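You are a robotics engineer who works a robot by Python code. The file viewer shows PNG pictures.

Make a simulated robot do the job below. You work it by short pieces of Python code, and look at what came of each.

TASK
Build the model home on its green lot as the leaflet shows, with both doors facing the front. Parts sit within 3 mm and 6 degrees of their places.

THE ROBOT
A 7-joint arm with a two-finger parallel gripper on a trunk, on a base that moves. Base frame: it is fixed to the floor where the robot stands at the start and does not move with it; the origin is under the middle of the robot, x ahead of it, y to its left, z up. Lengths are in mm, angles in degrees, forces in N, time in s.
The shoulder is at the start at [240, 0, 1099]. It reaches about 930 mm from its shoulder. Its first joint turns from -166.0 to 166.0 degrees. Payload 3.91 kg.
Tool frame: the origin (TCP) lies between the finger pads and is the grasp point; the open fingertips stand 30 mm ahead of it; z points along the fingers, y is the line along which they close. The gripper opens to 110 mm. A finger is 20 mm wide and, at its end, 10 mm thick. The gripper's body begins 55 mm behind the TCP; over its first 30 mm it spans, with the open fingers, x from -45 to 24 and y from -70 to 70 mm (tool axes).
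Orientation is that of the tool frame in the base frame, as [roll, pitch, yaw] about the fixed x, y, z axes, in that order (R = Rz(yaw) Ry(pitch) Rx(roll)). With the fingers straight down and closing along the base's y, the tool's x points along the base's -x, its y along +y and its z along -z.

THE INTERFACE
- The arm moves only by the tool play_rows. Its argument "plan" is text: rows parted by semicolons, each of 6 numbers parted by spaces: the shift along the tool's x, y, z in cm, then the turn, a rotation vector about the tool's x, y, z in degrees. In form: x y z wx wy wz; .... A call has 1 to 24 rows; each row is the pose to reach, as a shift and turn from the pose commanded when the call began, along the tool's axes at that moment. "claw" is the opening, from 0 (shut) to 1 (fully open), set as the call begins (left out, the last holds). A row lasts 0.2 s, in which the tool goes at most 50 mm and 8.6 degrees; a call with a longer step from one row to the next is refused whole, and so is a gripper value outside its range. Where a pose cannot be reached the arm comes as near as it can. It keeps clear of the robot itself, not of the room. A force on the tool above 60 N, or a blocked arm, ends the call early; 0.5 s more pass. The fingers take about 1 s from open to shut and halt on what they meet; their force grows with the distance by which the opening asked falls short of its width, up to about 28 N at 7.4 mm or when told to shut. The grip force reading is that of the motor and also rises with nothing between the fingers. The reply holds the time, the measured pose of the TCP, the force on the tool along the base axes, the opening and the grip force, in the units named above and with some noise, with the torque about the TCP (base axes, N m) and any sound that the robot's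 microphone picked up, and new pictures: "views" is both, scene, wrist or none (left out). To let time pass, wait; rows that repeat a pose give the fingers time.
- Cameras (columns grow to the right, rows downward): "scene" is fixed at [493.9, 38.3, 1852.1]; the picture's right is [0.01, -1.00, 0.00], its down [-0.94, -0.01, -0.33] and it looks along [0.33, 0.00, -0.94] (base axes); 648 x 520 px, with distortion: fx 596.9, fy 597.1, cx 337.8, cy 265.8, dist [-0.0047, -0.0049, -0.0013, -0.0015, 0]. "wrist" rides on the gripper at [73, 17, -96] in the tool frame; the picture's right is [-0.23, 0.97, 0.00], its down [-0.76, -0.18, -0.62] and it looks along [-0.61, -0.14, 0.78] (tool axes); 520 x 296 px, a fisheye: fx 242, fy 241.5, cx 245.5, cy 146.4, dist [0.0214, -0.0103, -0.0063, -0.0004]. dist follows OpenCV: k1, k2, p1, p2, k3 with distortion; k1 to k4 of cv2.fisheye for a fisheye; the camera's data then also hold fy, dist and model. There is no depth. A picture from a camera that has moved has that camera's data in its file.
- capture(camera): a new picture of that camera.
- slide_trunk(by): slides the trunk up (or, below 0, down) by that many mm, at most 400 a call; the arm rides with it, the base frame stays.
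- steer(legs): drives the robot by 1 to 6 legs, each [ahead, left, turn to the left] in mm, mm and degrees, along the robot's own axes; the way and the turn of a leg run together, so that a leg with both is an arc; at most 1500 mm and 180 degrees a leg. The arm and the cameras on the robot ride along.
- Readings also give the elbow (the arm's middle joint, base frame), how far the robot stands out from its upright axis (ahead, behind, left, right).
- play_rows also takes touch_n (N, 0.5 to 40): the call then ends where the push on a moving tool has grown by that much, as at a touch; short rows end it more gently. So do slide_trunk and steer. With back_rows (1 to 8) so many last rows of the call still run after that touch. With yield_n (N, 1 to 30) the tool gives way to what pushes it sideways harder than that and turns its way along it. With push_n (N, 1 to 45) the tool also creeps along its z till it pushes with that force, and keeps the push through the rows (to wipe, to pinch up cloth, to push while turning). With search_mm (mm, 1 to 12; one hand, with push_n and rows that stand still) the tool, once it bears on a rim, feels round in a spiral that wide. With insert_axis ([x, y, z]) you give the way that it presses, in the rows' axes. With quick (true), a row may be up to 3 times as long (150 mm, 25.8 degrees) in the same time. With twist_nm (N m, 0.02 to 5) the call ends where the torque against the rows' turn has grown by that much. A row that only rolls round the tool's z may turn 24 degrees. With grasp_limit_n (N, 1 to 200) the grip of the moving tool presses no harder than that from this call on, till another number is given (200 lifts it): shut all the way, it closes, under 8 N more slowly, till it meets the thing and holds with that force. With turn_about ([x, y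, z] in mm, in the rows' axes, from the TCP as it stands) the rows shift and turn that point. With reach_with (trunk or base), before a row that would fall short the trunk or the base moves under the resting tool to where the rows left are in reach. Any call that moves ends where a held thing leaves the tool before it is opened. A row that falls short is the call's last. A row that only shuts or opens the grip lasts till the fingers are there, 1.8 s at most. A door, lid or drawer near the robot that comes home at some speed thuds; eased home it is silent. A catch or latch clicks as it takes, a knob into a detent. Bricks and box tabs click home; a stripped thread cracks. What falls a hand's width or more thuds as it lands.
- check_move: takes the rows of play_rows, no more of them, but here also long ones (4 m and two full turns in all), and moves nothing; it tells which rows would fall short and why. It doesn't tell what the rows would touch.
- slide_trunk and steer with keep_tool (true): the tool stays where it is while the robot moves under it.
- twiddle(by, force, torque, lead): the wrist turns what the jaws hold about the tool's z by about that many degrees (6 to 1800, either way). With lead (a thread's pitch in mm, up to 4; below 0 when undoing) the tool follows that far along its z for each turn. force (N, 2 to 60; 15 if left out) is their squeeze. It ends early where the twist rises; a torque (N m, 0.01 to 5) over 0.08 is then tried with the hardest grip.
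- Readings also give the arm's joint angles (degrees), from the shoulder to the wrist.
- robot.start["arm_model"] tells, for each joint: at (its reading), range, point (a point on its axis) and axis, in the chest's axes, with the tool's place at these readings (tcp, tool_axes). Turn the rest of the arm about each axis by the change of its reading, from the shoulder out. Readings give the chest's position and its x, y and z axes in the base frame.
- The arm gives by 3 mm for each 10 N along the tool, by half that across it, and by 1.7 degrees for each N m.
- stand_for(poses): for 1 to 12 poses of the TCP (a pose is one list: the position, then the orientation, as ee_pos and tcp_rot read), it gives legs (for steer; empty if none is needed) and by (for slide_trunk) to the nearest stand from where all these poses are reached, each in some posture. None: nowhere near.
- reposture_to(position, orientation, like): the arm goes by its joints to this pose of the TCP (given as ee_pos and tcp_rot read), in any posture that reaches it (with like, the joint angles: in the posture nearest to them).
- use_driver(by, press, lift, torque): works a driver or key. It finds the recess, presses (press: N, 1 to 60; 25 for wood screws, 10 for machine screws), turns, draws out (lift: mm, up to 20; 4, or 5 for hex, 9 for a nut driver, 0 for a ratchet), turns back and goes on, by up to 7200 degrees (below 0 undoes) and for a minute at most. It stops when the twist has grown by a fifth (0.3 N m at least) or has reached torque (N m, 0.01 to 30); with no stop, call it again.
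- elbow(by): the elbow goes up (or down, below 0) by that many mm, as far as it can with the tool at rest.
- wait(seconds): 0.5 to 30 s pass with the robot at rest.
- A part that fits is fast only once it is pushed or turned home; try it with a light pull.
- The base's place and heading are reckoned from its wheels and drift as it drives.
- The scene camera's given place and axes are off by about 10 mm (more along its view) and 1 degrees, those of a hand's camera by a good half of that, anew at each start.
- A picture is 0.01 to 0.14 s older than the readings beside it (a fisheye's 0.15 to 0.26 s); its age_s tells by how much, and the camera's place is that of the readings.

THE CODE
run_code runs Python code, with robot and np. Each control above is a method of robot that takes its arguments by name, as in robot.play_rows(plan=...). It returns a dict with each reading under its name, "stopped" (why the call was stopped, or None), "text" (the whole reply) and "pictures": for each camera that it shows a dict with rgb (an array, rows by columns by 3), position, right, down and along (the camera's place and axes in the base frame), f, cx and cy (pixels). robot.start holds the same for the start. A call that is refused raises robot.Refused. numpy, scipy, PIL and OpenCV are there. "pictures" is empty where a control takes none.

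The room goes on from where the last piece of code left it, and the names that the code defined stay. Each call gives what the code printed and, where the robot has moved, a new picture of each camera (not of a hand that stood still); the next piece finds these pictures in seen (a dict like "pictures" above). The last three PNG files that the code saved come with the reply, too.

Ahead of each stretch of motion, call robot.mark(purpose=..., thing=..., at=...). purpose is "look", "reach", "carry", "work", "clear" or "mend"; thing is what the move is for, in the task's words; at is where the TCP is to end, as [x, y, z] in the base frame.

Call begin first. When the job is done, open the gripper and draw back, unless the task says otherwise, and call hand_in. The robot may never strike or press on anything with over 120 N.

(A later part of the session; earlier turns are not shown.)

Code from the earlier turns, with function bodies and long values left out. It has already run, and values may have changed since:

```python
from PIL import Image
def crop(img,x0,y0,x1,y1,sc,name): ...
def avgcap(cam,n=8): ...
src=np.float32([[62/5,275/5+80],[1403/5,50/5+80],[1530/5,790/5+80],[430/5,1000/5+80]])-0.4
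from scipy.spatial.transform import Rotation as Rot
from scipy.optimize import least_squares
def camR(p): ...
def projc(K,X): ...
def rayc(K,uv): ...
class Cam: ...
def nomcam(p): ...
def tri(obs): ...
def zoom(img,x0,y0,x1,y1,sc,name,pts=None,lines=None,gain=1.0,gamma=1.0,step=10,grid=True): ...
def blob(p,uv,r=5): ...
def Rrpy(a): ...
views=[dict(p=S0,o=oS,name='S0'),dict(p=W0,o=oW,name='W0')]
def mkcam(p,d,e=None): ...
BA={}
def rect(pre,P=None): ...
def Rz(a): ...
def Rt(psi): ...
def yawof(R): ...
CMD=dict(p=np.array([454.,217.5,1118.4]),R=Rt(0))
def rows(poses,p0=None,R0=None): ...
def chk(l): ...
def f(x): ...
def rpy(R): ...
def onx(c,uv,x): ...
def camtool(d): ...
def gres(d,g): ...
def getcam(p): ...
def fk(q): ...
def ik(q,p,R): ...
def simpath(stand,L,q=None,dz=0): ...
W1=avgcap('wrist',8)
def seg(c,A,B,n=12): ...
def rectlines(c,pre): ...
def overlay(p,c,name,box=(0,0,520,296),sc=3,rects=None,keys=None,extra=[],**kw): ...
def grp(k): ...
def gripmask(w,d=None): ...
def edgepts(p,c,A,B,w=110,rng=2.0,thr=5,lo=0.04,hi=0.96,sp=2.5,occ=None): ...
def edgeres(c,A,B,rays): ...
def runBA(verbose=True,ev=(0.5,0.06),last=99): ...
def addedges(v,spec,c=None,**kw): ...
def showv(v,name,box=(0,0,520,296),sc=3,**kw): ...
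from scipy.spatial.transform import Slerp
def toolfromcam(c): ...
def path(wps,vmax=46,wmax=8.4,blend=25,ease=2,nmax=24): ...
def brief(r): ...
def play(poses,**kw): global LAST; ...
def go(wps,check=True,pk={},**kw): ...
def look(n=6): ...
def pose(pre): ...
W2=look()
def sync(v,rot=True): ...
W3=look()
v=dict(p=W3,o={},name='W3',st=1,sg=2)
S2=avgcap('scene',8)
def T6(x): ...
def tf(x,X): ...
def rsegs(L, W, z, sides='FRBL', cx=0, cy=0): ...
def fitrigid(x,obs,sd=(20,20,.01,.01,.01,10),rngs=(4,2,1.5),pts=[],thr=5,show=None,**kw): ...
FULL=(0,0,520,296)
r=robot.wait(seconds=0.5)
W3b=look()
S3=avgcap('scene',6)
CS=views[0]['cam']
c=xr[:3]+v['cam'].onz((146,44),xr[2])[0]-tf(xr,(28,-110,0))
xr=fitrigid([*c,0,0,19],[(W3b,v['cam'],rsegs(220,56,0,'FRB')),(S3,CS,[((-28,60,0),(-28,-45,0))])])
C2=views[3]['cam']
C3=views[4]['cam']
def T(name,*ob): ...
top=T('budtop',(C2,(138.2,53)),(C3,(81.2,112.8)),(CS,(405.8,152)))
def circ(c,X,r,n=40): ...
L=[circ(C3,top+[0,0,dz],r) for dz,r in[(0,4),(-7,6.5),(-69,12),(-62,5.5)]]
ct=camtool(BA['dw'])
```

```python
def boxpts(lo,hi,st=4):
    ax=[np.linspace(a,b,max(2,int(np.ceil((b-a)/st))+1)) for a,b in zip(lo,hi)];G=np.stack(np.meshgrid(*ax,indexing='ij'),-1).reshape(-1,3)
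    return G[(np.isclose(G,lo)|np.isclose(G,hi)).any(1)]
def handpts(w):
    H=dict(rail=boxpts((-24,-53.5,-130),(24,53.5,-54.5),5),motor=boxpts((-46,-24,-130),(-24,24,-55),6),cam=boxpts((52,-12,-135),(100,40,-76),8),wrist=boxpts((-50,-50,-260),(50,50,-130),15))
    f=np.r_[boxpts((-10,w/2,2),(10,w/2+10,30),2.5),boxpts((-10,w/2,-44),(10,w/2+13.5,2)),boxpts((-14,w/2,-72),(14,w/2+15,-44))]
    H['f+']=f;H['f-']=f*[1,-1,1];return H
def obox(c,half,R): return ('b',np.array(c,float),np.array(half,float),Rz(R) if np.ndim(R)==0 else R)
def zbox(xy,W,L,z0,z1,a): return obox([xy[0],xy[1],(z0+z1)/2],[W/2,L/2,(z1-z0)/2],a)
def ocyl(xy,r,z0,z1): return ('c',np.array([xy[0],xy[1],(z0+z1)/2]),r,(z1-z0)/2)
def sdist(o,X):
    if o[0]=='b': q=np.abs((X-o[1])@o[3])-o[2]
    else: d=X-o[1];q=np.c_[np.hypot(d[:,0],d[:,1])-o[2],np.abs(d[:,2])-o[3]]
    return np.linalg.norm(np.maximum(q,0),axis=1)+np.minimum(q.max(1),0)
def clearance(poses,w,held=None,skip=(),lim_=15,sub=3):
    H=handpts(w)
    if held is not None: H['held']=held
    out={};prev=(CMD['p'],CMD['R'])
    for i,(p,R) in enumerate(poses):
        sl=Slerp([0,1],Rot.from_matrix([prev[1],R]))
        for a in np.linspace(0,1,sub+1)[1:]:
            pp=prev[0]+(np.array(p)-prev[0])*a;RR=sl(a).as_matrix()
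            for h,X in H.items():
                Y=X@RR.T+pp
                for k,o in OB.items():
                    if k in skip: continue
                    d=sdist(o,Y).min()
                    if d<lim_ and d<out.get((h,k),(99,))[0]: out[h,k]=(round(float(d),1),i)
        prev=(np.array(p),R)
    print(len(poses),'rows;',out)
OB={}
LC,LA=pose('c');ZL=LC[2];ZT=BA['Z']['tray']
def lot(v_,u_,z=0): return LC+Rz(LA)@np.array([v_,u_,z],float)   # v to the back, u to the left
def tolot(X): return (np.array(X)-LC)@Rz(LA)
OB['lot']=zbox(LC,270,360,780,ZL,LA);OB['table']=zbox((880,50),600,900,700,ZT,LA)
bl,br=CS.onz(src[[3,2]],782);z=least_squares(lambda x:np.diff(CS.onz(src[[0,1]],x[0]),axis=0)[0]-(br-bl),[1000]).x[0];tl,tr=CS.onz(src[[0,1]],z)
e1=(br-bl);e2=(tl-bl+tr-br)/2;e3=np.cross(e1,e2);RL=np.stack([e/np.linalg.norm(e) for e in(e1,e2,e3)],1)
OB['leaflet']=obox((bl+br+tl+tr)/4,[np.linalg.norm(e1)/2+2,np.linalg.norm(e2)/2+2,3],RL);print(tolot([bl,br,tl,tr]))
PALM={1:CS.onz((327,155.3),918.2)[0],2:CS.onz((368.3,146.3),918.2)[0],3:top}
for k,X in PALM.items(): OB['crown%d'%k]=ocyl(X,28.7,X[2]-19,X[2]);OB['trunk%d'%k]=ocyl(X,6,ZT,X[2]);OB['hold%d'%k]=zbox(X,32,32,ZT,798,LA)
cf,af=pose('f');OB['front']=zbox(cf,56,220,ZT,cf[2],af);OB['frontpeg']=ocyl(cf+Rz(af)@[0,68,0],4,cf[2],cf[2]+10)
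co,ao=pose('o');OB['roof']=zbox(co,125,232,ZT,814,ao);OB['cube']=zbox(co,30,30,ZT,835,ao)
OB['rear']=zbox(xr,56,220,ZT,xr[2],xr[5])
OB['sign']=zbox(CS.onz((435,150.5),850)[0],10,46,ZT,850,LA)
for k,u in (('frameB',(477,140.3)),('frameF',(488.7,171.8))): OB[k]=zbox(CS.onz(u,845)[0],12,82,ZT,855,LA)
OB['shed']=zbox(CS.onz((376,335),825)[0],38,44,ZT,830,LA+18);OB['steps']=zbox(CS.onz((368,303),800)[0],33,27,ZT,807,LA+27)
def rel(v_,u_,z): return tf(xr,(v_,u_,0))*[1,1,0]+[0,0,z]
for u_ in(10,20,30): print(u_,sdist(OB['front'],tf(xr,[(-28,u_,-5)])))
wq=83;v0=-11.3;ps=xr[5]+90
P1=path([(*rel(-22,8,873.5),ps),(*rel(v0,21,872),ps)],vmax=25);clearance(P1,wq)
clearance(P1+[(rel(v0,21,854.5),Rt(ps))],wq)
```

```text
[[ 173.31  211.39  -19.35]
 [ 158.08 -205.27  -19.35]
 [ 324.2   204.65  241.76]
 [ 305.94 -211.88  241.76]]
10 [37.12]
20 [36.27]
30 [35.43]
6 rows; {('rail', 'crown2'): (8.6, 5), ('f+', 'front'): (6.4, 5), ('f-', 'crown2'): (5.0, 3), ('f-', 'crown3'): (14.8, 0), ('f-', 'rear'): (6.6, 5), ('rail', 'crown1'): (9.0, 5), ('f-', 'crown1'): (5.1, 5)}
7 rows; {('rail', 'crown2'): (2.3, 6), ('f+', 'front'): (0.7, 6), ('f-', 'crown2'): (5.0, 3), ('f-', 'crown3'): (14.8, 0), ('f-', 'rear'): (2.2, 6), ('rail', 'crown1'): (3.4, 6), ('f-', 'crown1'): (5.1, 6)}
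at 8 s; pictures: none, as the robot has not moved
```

```python
wq=81.5;v0=-10.5
robot.mark(purpose='reach',thing='rear half of the model home',at=rel(v0,21.5,855).round(1).tolist())
P1=path([(*rel(-21,8,873.5),ps),(*rel(v0,21.5,872),ps)],vmax=25)
play(P1+P1[-1:],claw=wq/110)
W4=look()
v=dict(p=W4,o={},name='W4',st=1,sg=2);views.append(v)
addedges(v,dict(f='FBL',o='B'),c=getcam(W4),rng=2.5)
runBA(last=2);sync(v)
xr=fitrigid(xr,[(W4,v['cam'],rsegs(220,56,0,'FLB')),(W3b,views[4]['cam'],rsegs(220,56,0,'FRB'))],show={0:('a.png',FULL,3)})
print(Rz(-xr[5])@(CMD['p']-xr[:3]))
```

```text
t 9.3 ee [950.6, 12.1, 872.6] [179.8, 0.0, -71.0] F [0.2, -0.1, 0.1] T [0.02, 0.01, 0.0] w 81.9 0.1 q [-48.4, 99.3, 101.5, 96.9, -98.0, -77.7, -140.8] elb [631.1, 165.8, 1149.2] stopped None
    joints allow a turn about the tool's z of [310.0, -30.0]
cmd [951.51  10.65 872.  ] 109.14 ee [950.6, 12.1, 872.6] cam->tool [952.43  12.42 872.16] 108.91 z [-0.0031, 0.0005, -1.0]
W3 e [ 0.51  0.13 -0.79  0.   -0.03 -0.01] {} {}
W4 e [-0.06 -0.94  1.09 -0.03  0.07  0.04] {} {}
ds [10.29  3.15 13.13  0.04 -0.34 -0.35] [2.85 3.51 1.92 0.18 0.15 0.12]
dw [-7.03  0.32  7.67 -0.77  0.1   0.06] [0.2  0.56 1.01 0.08 0.07 0.08] grip rms 0.63 st [[-6.19  1.53  0.46]]
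cube 834.7(1.3) eave 796.1(1.1) half 835.8(1.1) lot 801.4(1.2) ridge 813.2(2.3) tray 782.9(2.0)
vision tool [952.22  11.42 873.24] 108.95 [-0.0043, 0.0, -1.0] cmd [951.51  10.65 872.  ] 109.14
fit [969.39  -6.15 835.64   0.     0.    18.55] sd [0.04 0.05 0.01 0.01 0.01 0.03] [(0, 37, -0.4), (0, 37, 0.36), (1, 39, 0.61), (1, 41, 0.02), (1, 17, -0.73)]
[-10.69  22.12  37.6 ]
at 9 s; pictures: scene, wrist, a.png
```

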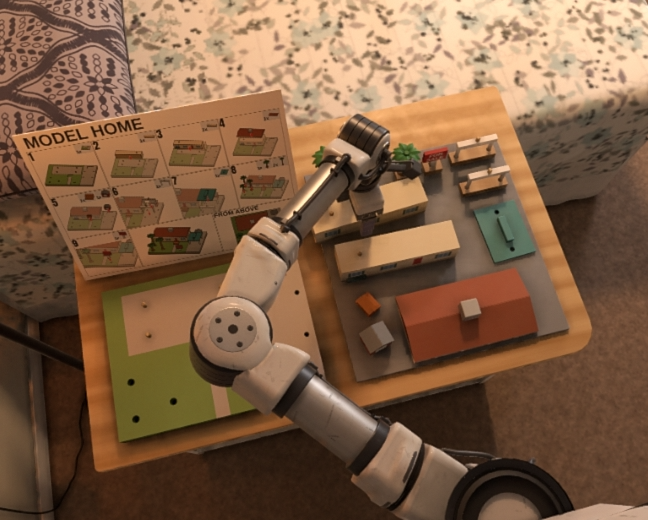

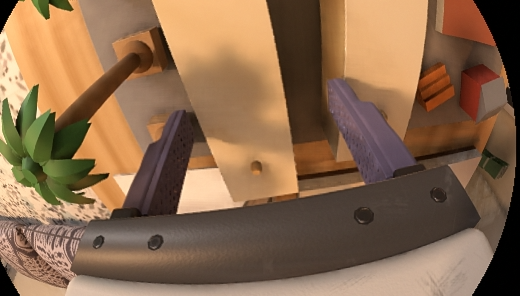

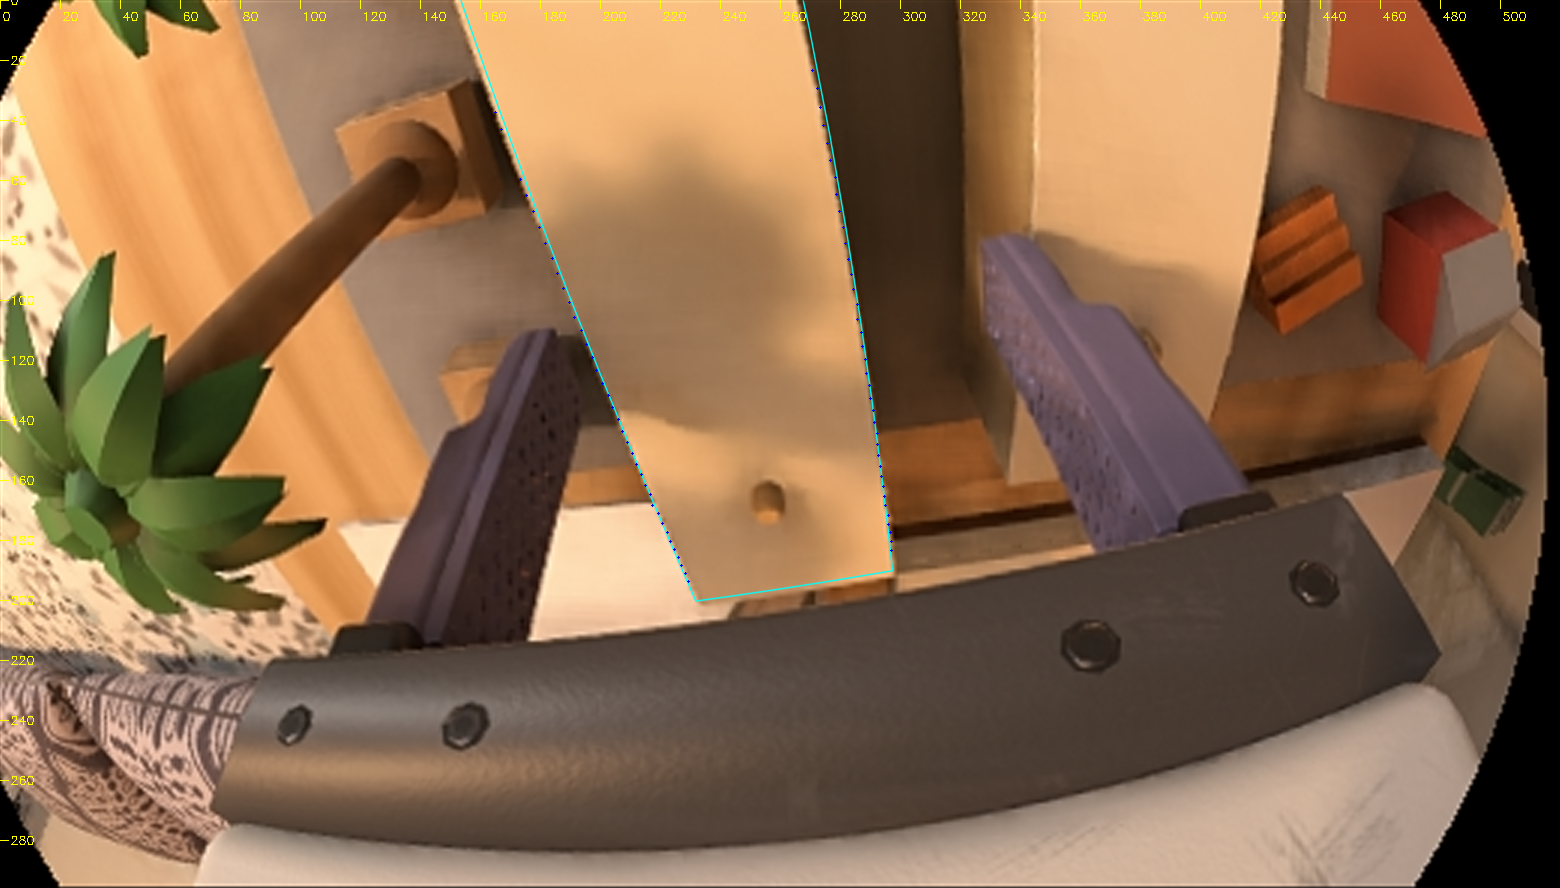

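```python
showv(v,'a.png',gain=1,gamma=1)
c4=v['cam']
x4=fitrigid(xr,[(W4,c4,rsegs(220,56,0,'FLB'))],sd=(20,20,3,.01,.01,10))
print('tool in rear frame',Rz(-x4[5])@(CMD['p']-x4[:3]),yawof(CMD['R'])-90-x4[5])
cf,af=pose('f')
f4=fitrigid([*cf,0,0,af],[(W4,c4,rsegs(220,56,0,'FB'))],sd=(20,20,3,.01,.01,10))
print('tool in front frame',Rz(-f4[5])@(CMD['p']-f4[:3]))
S4=avgcap('scene',6);CS=views[0]['cam']
fitrigid(xr,[(S4,CS,rsegs(220,56,0,'FRLB'))],show={0:('b.png',(290,110,520,290),5)})
```

```text
fit [970.02  -6.08 835.71   0.     0.    19.13] sd [ 6.55 18.9   0.14  0.01  0.01  0.04] [(0, 40, -0.03), (0, 44, -0.02)]
tool in rear frame [-11.08  22.37  37.53] -0.18474259573877916
fit [886.72 -58.19 837.25  -0.     0.    14.38] sd [ 4.97 19.37  0.23  0.01  0.01  0.09] [(0, 28, 0.03), (0, 17, 0.04)]
tool in front frame [80.73 51.17 35.99]
fit [967.99  -3.63 835.64   0.     0.    19.08] sd [0.13 0.22 0.01 0.01 0.01 0.11] [(0, 47, -0.0), (0, 11, -0.07), (0, 4, -0.14), (0, 22, -0.12)]
at 9 s; pictures: a.png, b.png
```

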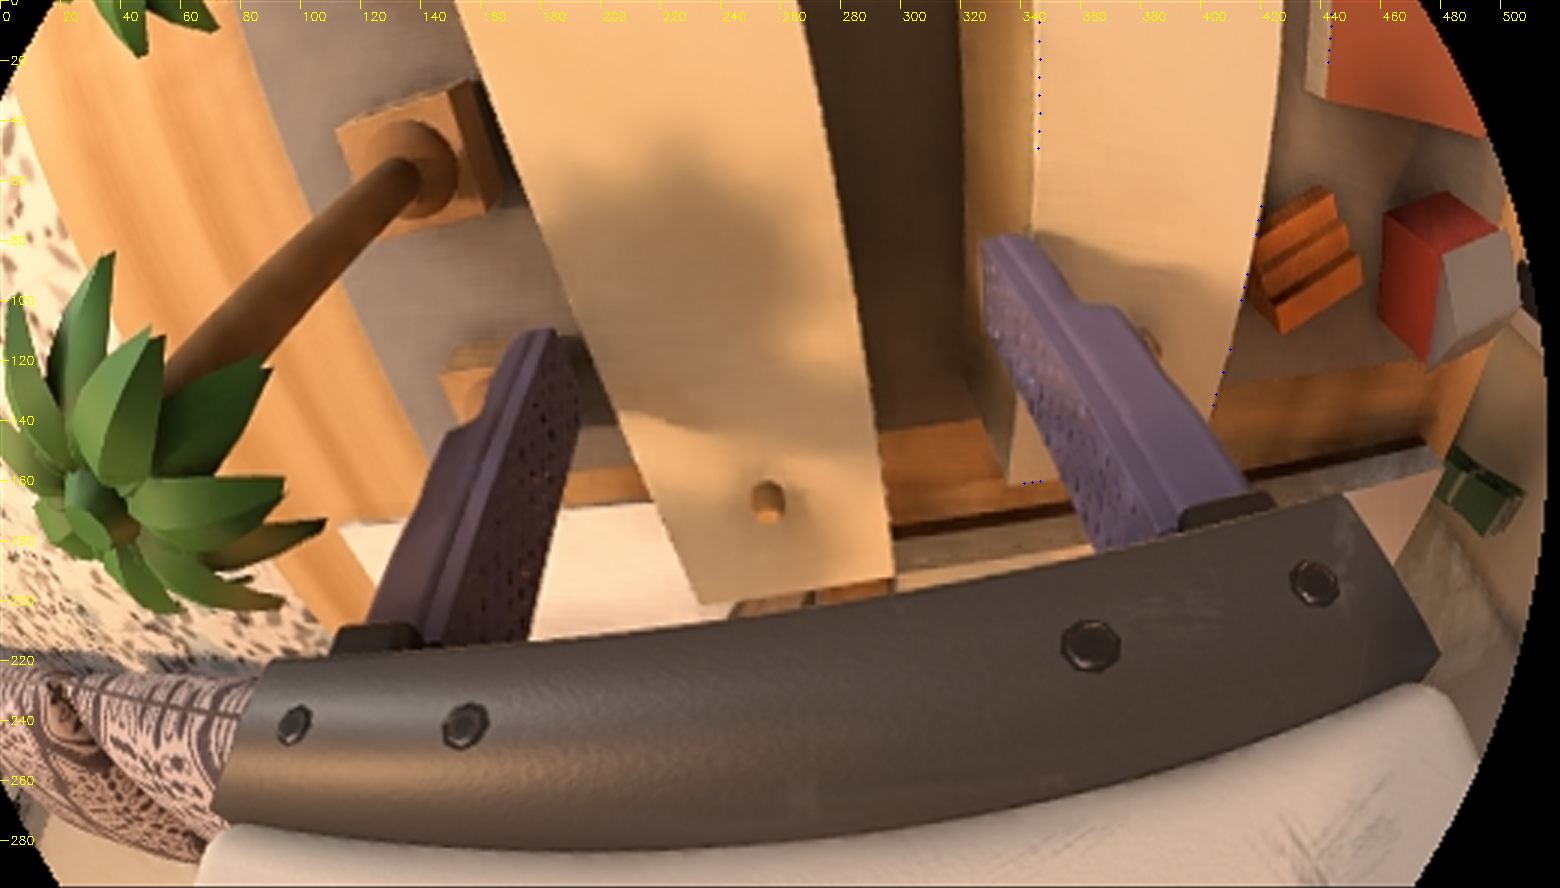

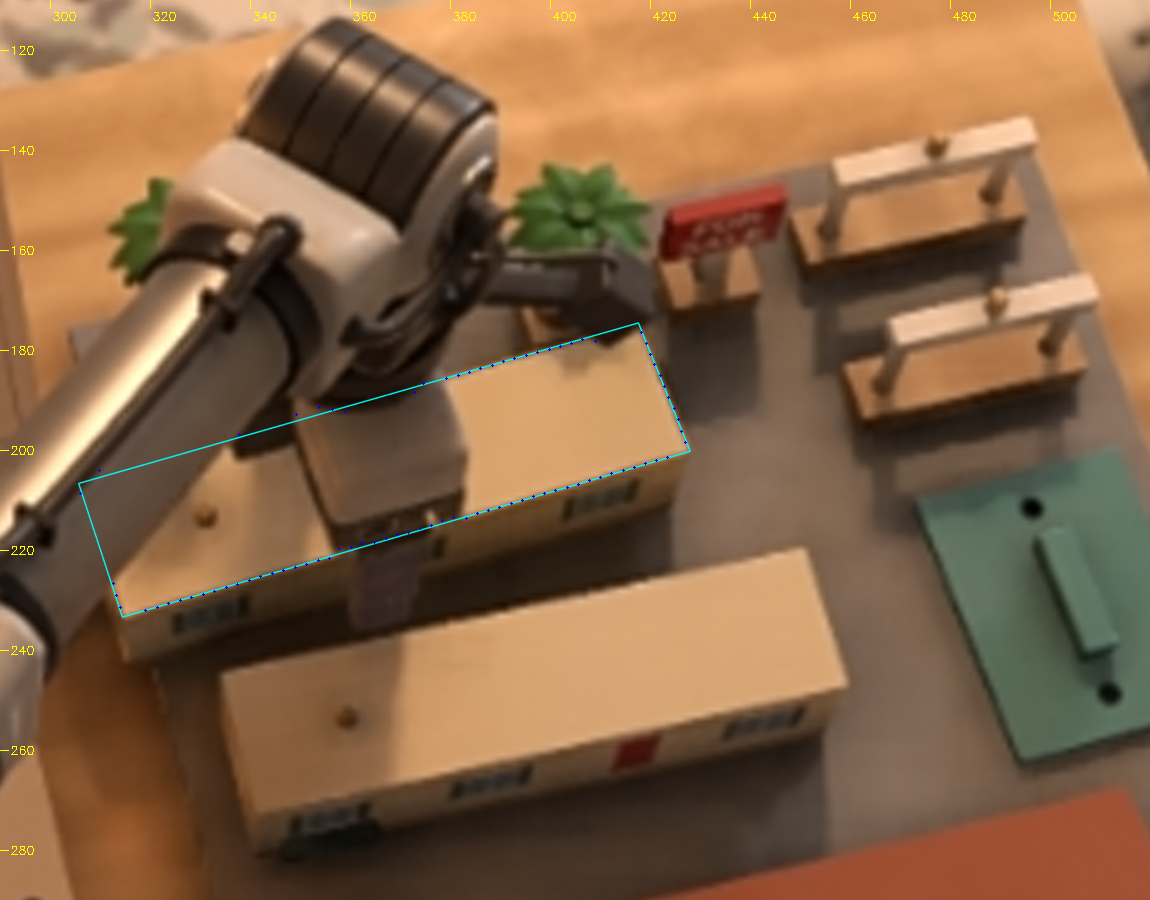

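```python
def line(d,n,dyaw=0):
    p0,R0=CMD['p'].copy(),CMD['R'].copy();return [(p0+np.array(d,float)*(i+1)/n,Rz(dyaw*(i+1)/n)@R0) for i in range(n)]
def still(n=1): return [(CMD['p'].copy(),CMD['R'].copy())]*n
r=play(line((0.2,0,855.2-CMD['p'][2]),4),touch_n=4)
if not r['stopped']:
    r=play(still(2),claw=0)
W5=look()
zoom(W5,*FULL,3,'a.png',step=20)
```

```text
t 10.8 ee [950.8, 10.6, 860.2] [179.9, 0.0, -71.0] F [-0.2, 0.3, 0.0] T [-0.02, 0.01, -0.01] w 81.9 0.1 q [-48.2, 98.0, 102.4, 96.8, -96.5, -77.0, -141.1] elb [637.7, 166.4, 1141.1] stopped stopped in row 4: the force on the tool changed by as much as was asked; the commanded pose now lies on the row's line, as far along as the tool got
    joints allow a turn about the tool's z of [310.0, -30.0]
    stopped in row 4 the force on the tool changed by as much as was asked; the commanded pose now lies on the row's line, as far along as the tool got
cmd [950.8  10.6 860.2] 109.0 ee [950.8, 10.6, 860.2] cam->tool [951.67  11.43 858.91] 109.06 z [-0.0027, -0.0002, -1.0]
at 11 s; pictures: scene, wrist, a.png
```

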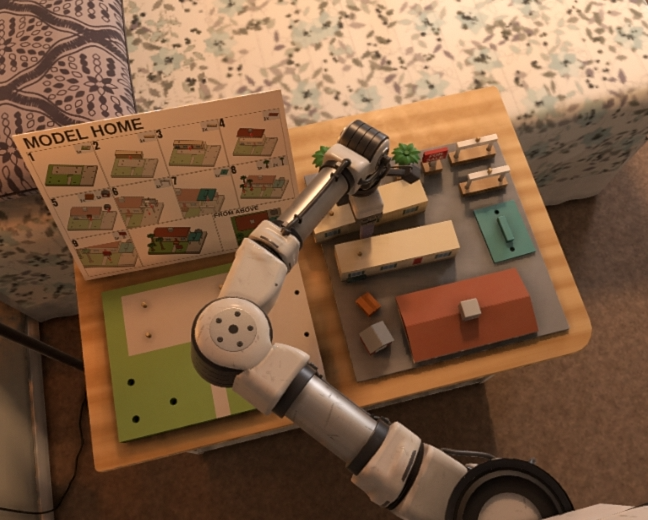

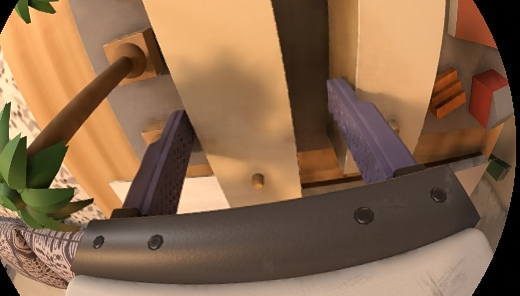

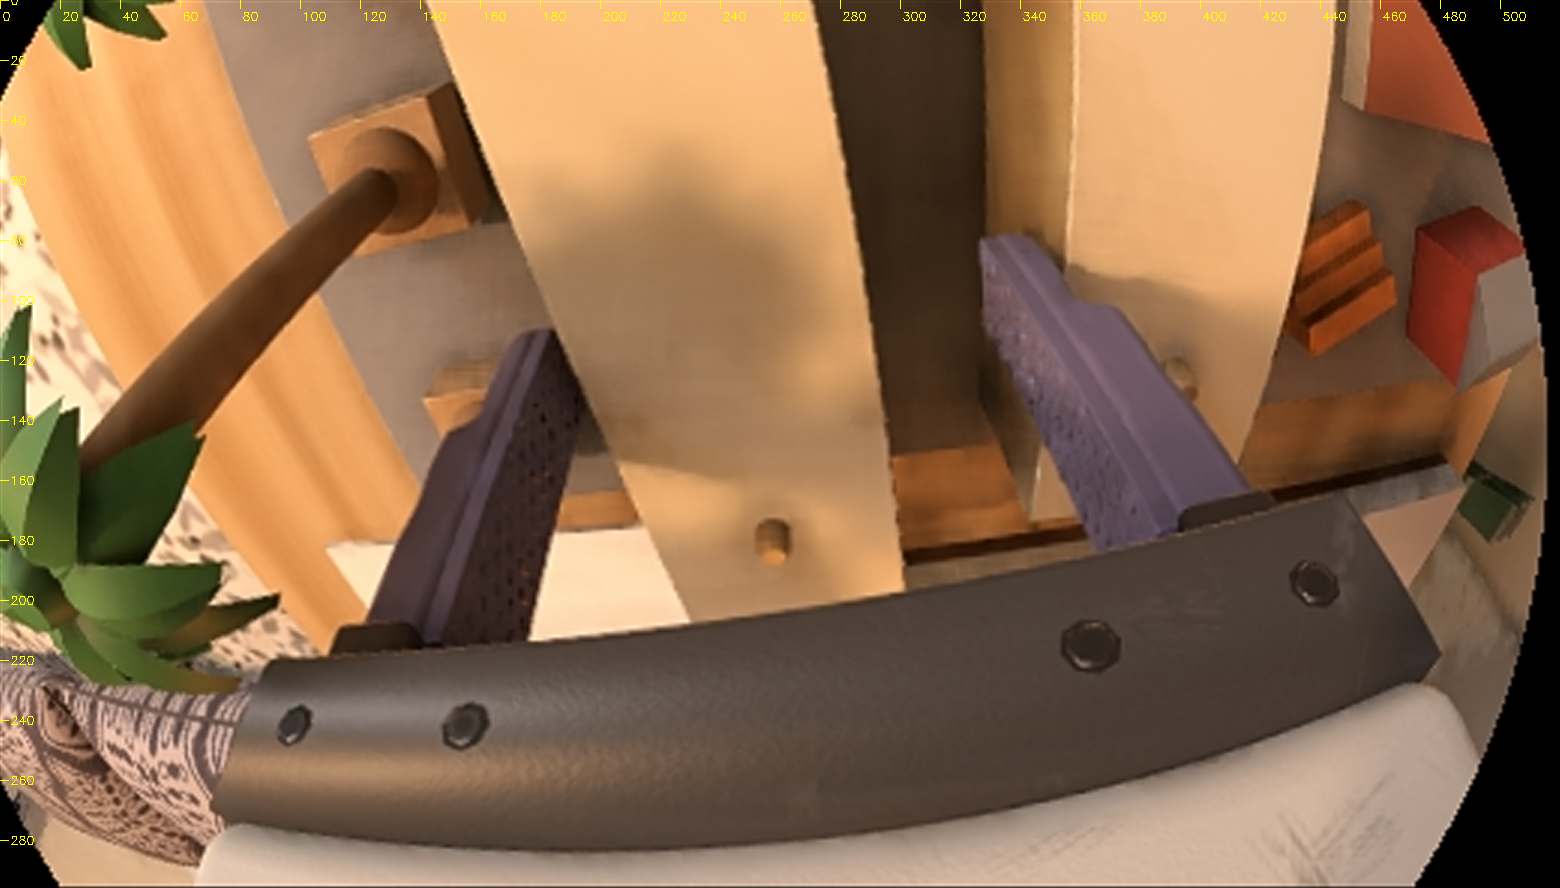

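```python
S5=avgcap('scene',6)
a=zoom(S4,290,110,480,290,4.5,None,gain=1.1);b=zoom(S5,290,110,480,290,4.5,None,gain=1.1)
Image.fromarray(np.hstack([a,b])).save('a.png')
c5=getcam(W5);t5,R5=toolfromcam(c5)
x5=fitrigid(x4,[(W5,c5,rsegs(220,56,0,'FB'))],sd=(20,20,3,.01,.01,10))
f5=fitrigid(f4,[(W5,c5,rsegs(220,56,0,'FB'))],sd=(20,20,3,.01,.01,10))
print(Rz(-x5[5])@(t5-x5[:3]),Rz(-f5[5])@(t5-f5[:3]))
for nme,a,b in [('lo a',(89.5,121),(66.5,143)),('up b',(94.5,162),(74,191)),('lo c',(108.5,175),(92.5,200)),('up d',(52.5,110.5),(23.5,134))]:
    X=T(nme,(c4,a),(c5,b));print('  in tool',R5.T@(X-t5),'rel palm',X-PALM[2])
def palmlines(c,X): return [circ(c,X+[0,0,dz],r) for dz,r in[(0,4),(-9,28.5),(-17.5,28.5),(797.5-X[2],12.5)]]
zoom(W4,0,0,220,250,4,'b.png',lines=palmlines(c4,PALM[2]));zoom(W5,0,0,220,250,4,'c.png',lines=palmlines(c5,PALM[2]))
```

```text
fit [968.64  -6.74 835.96   0.     0.    19.32] sd [ 6.62 18.87  0.13  0.01  0.01  0.05] [(0, 37, 0.02), (0, 35, 0.0)]
fit [885.57 -58.52 838.07  -0.     0.    14.46] sd [ 5.   19.37  0.19  0.01  0.01  0.09] [(0, 30, -0.02), (0, 17, 0.02)]
[-10.    22.77  22.95] [81.47 51.23 20.84]
lo a [1018.27  -12.03  899.34] [array([-0.9, -1.1]), array([1.1, 1.3])]
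  in tool [ 43.9  -55.18 -40.61] rel palm [-21.02  -8.9  -18.86]
up b [1013.74   -1.76  909.67] [array([-0.7, -0.5]), array([0.7, 0.6])]
  in tool [ 32.71 -54.23 -50.93] rel palm [-25.55   1.37  -8.53]
lo c [1016.43   13.69  901.34] [array([-0.7, -0.5]), array([0.8, 0.5])]
  in tool [ 18.99 -61.84 -42.61] rel palm [-22.86  16.82 -16.86]
up d [1024.38  -22.9   909.63] [array([-0.9, -1.5]), array([1.1, 1.7])]
  in tool [ 56.16 -57.37 -50.91] rel palm [-14.91 -19.77  -8.57]
at 11 s; pictures: a.png, b.png, c.png
```

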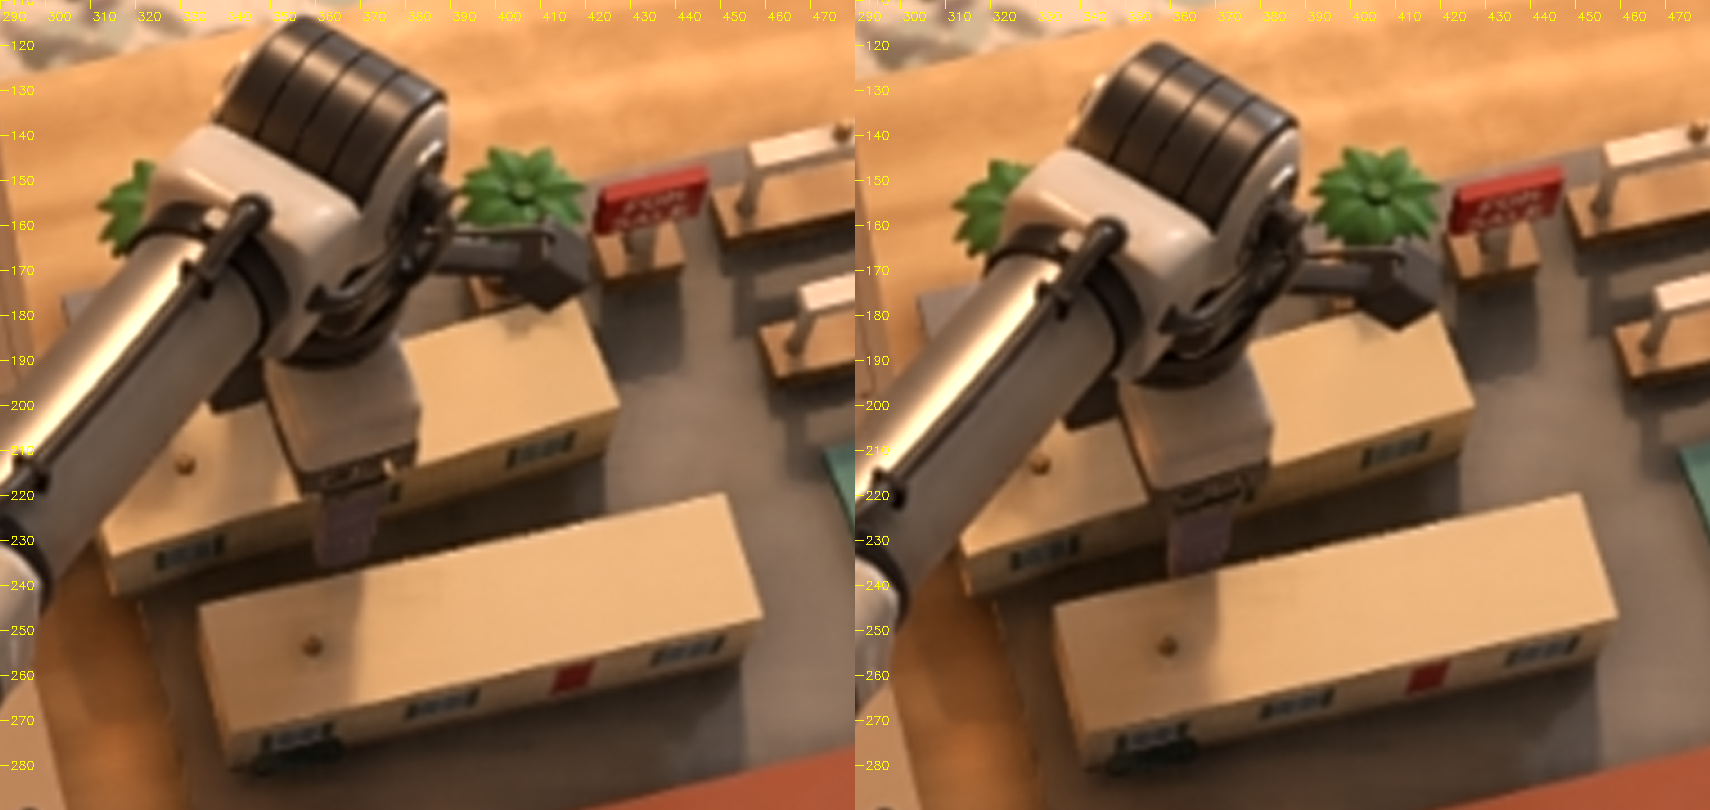

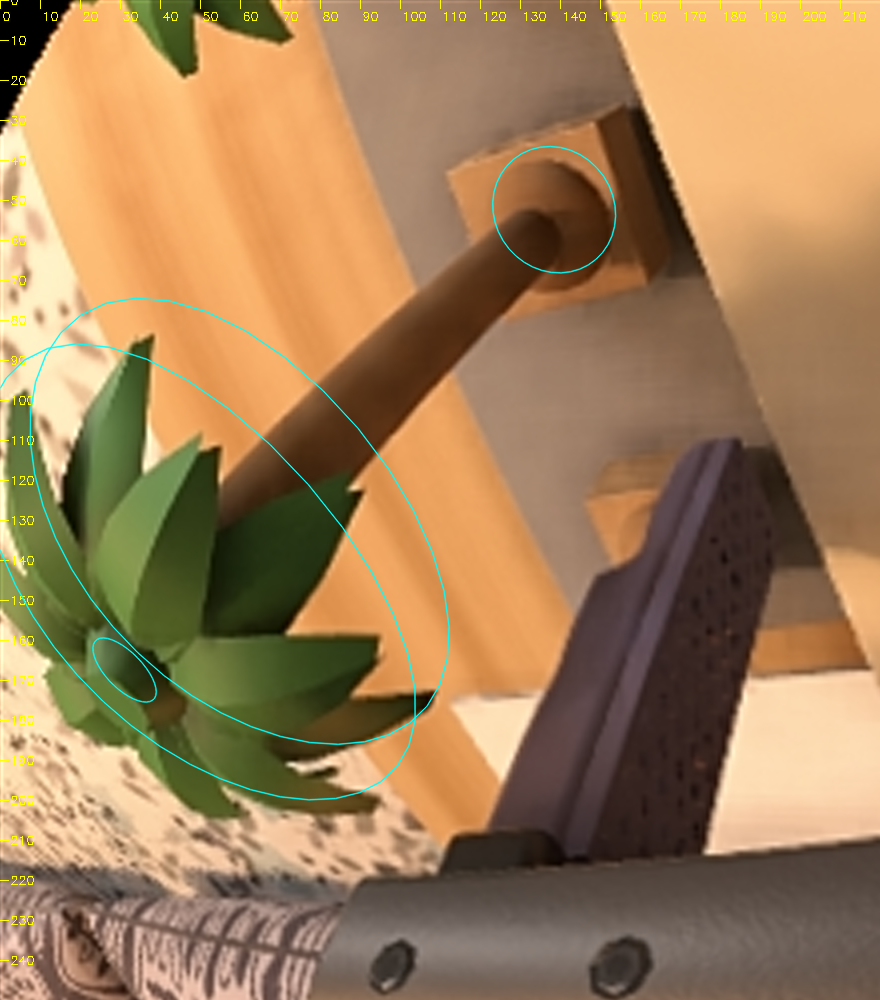

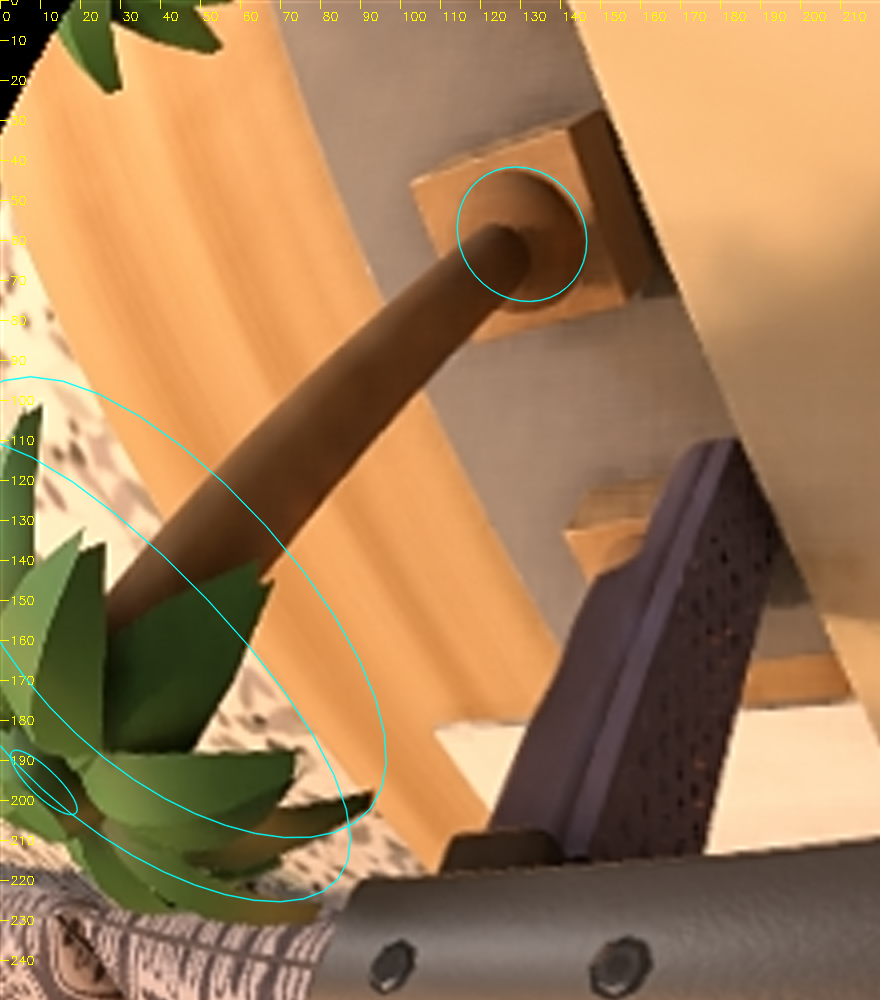

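```python
CMD.update(p=t5.copy(),R=Rt(109.06))
n_=Rz(19.15)@np.array([1.,0,0]);p=CMD['p'].copy();R=CMD['R']
ps_=[(p,R),(p-4*n_,R),(p-8*n_+[0,0,-2],R),(p-9*n_+[0,0,-6],R),(p-9*n_+[0,0,-9],R)]
r=play(ps_,claw=62/110,touch_n=6)
if not r['stopped']:
    r=play(still(2),claw=0)
W6=look()
zoom(W6,*FULL,3,'a.png',step=20)
```

```text
t 12.6 ee [942.5, 7.2, 850.5] [179.8, 0.0, -71.0] F [-0.2, -0.1, 0.2] T [-0.04, 0.02, 0.01] w 61.8 0.4 q [-49.0, 97.4, 102.9, 98.8, -95.5, -76.4, -142.4] elb [630.5, 170.1, 1137.4] stopped None
    joints allow a turn about the tool's z of [310.0, -30.0]
t 13.7 ee [942.5, 7.2, 850.6] [180.0, 0.1, -70.7] F [-1.0, 0.3, 0.1] T [0.01, 0.03, 0.03] w 56.0 27.3 q [-49.0, 97.4, 102.9, 98.8, -95.5, -76.3, -142.7] elb [630.5, 170.1, 1137.4] stopped None
    mean force [0.12, -0.12, 0.13]
    joints allow a turn about the tool's z of [310.0, -30.0]
cmd [943.17   8.48 849.91] 109.06 ee [942.5, 7.2, 850.6] cam->tool [944.01   9.35 850.5 ] 109.3 z [-0.0021, 0.0025, -1.0]
at 14 s; pictures: scene, wrist, a.png
```

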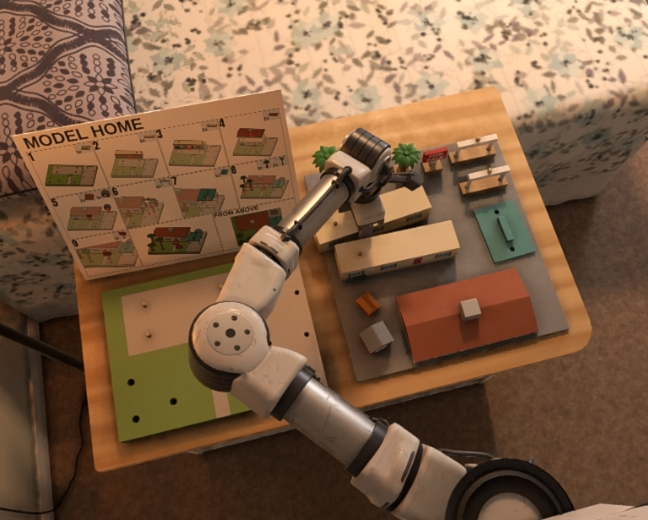

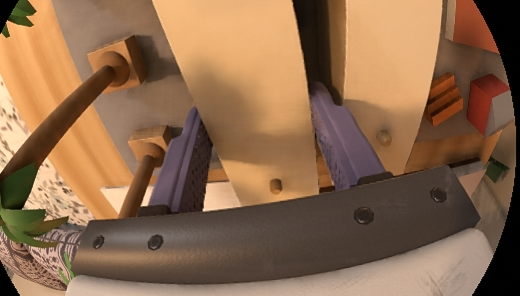

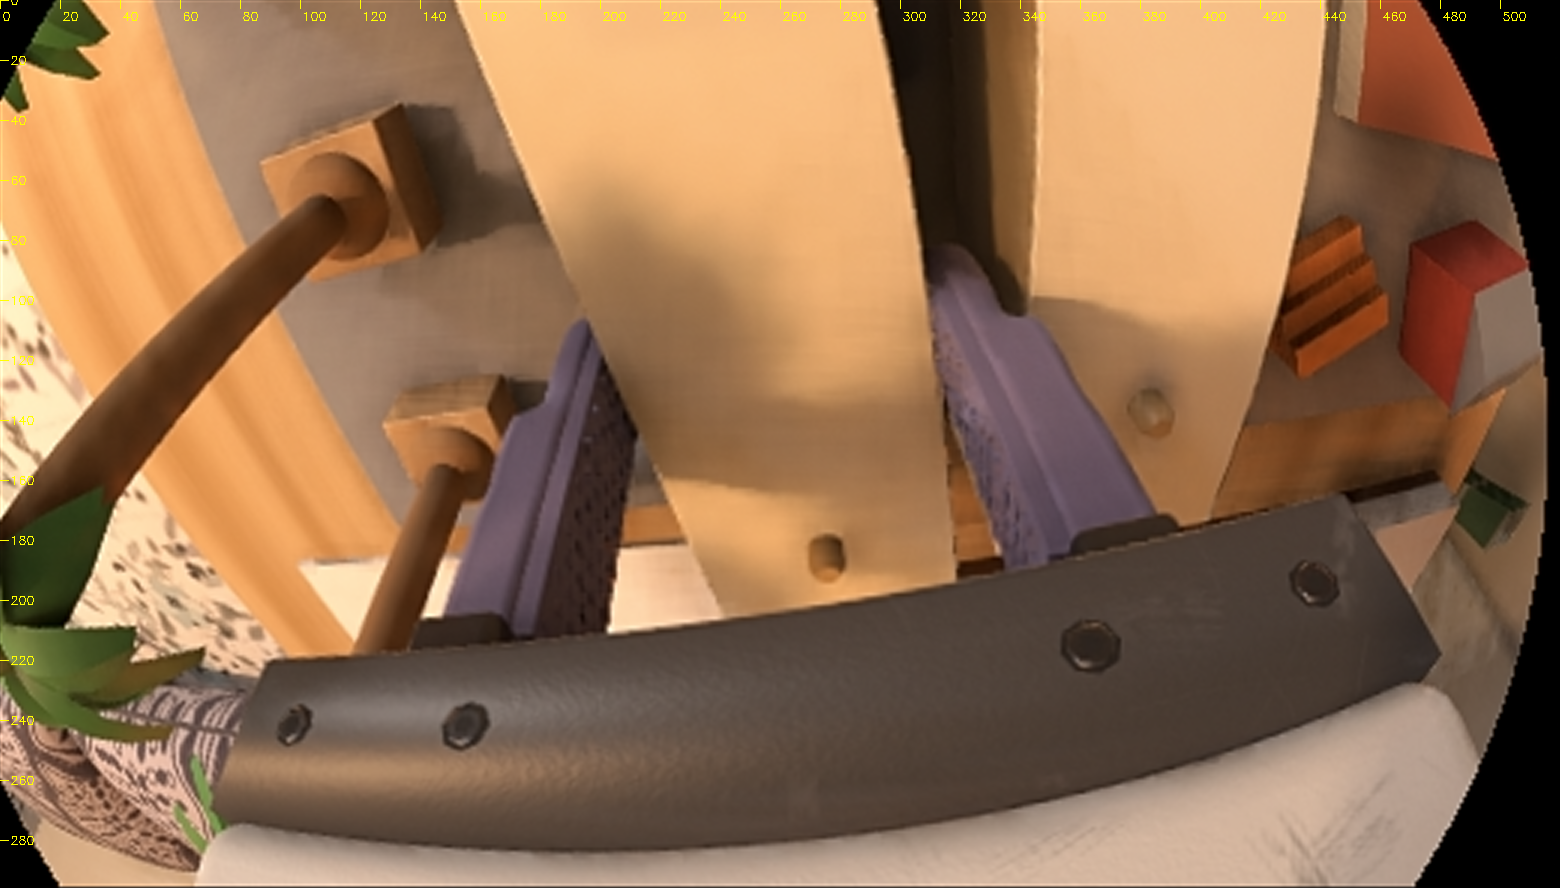

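```python
S6=avgcap('scene',8)
def mosaic(L,name,cols=None):
    ims=[zoom(*a[:6],None,**(a[6] if len(a)>6 else {})) for a in L];cols=cols or len(ims)
    h=max(i.shape[0] for i in ims);w=max(i.shape[1] for i in ims);rows_=-(-len(ims)//cols);M=np.zeros((h*rows_,w*cols,3),np.uint8)
    for j,i in enumerate(ims): M[j//cols*h:j//cols*h+i.shape[0],j%cols*w:j%cols*w+i.shape[1]]=i
    Image.fromarray(M).save(name)
g=dict(gain=1.3)
mosaic([(W4,410,20,515,135,7,g),(W6,410,30,515,145,7,g)],'a.png')
mosaic([(W4,100,20,180,150,7,g),(W6,80,30,180,175,7,g)],'b.png')
mosaic([(W4,240,150,270,180,14,g),(W5,245,165,275,195,14,g),(W6,260,170,290,200,14,g),(W6,370,120,400,150,14,g),(W2,250,100,280,130,14),(W1,290,100,320,135,12)],'c.png',3)
```

```text
at 14 s; pictures: a.png, b.png, c.png
```

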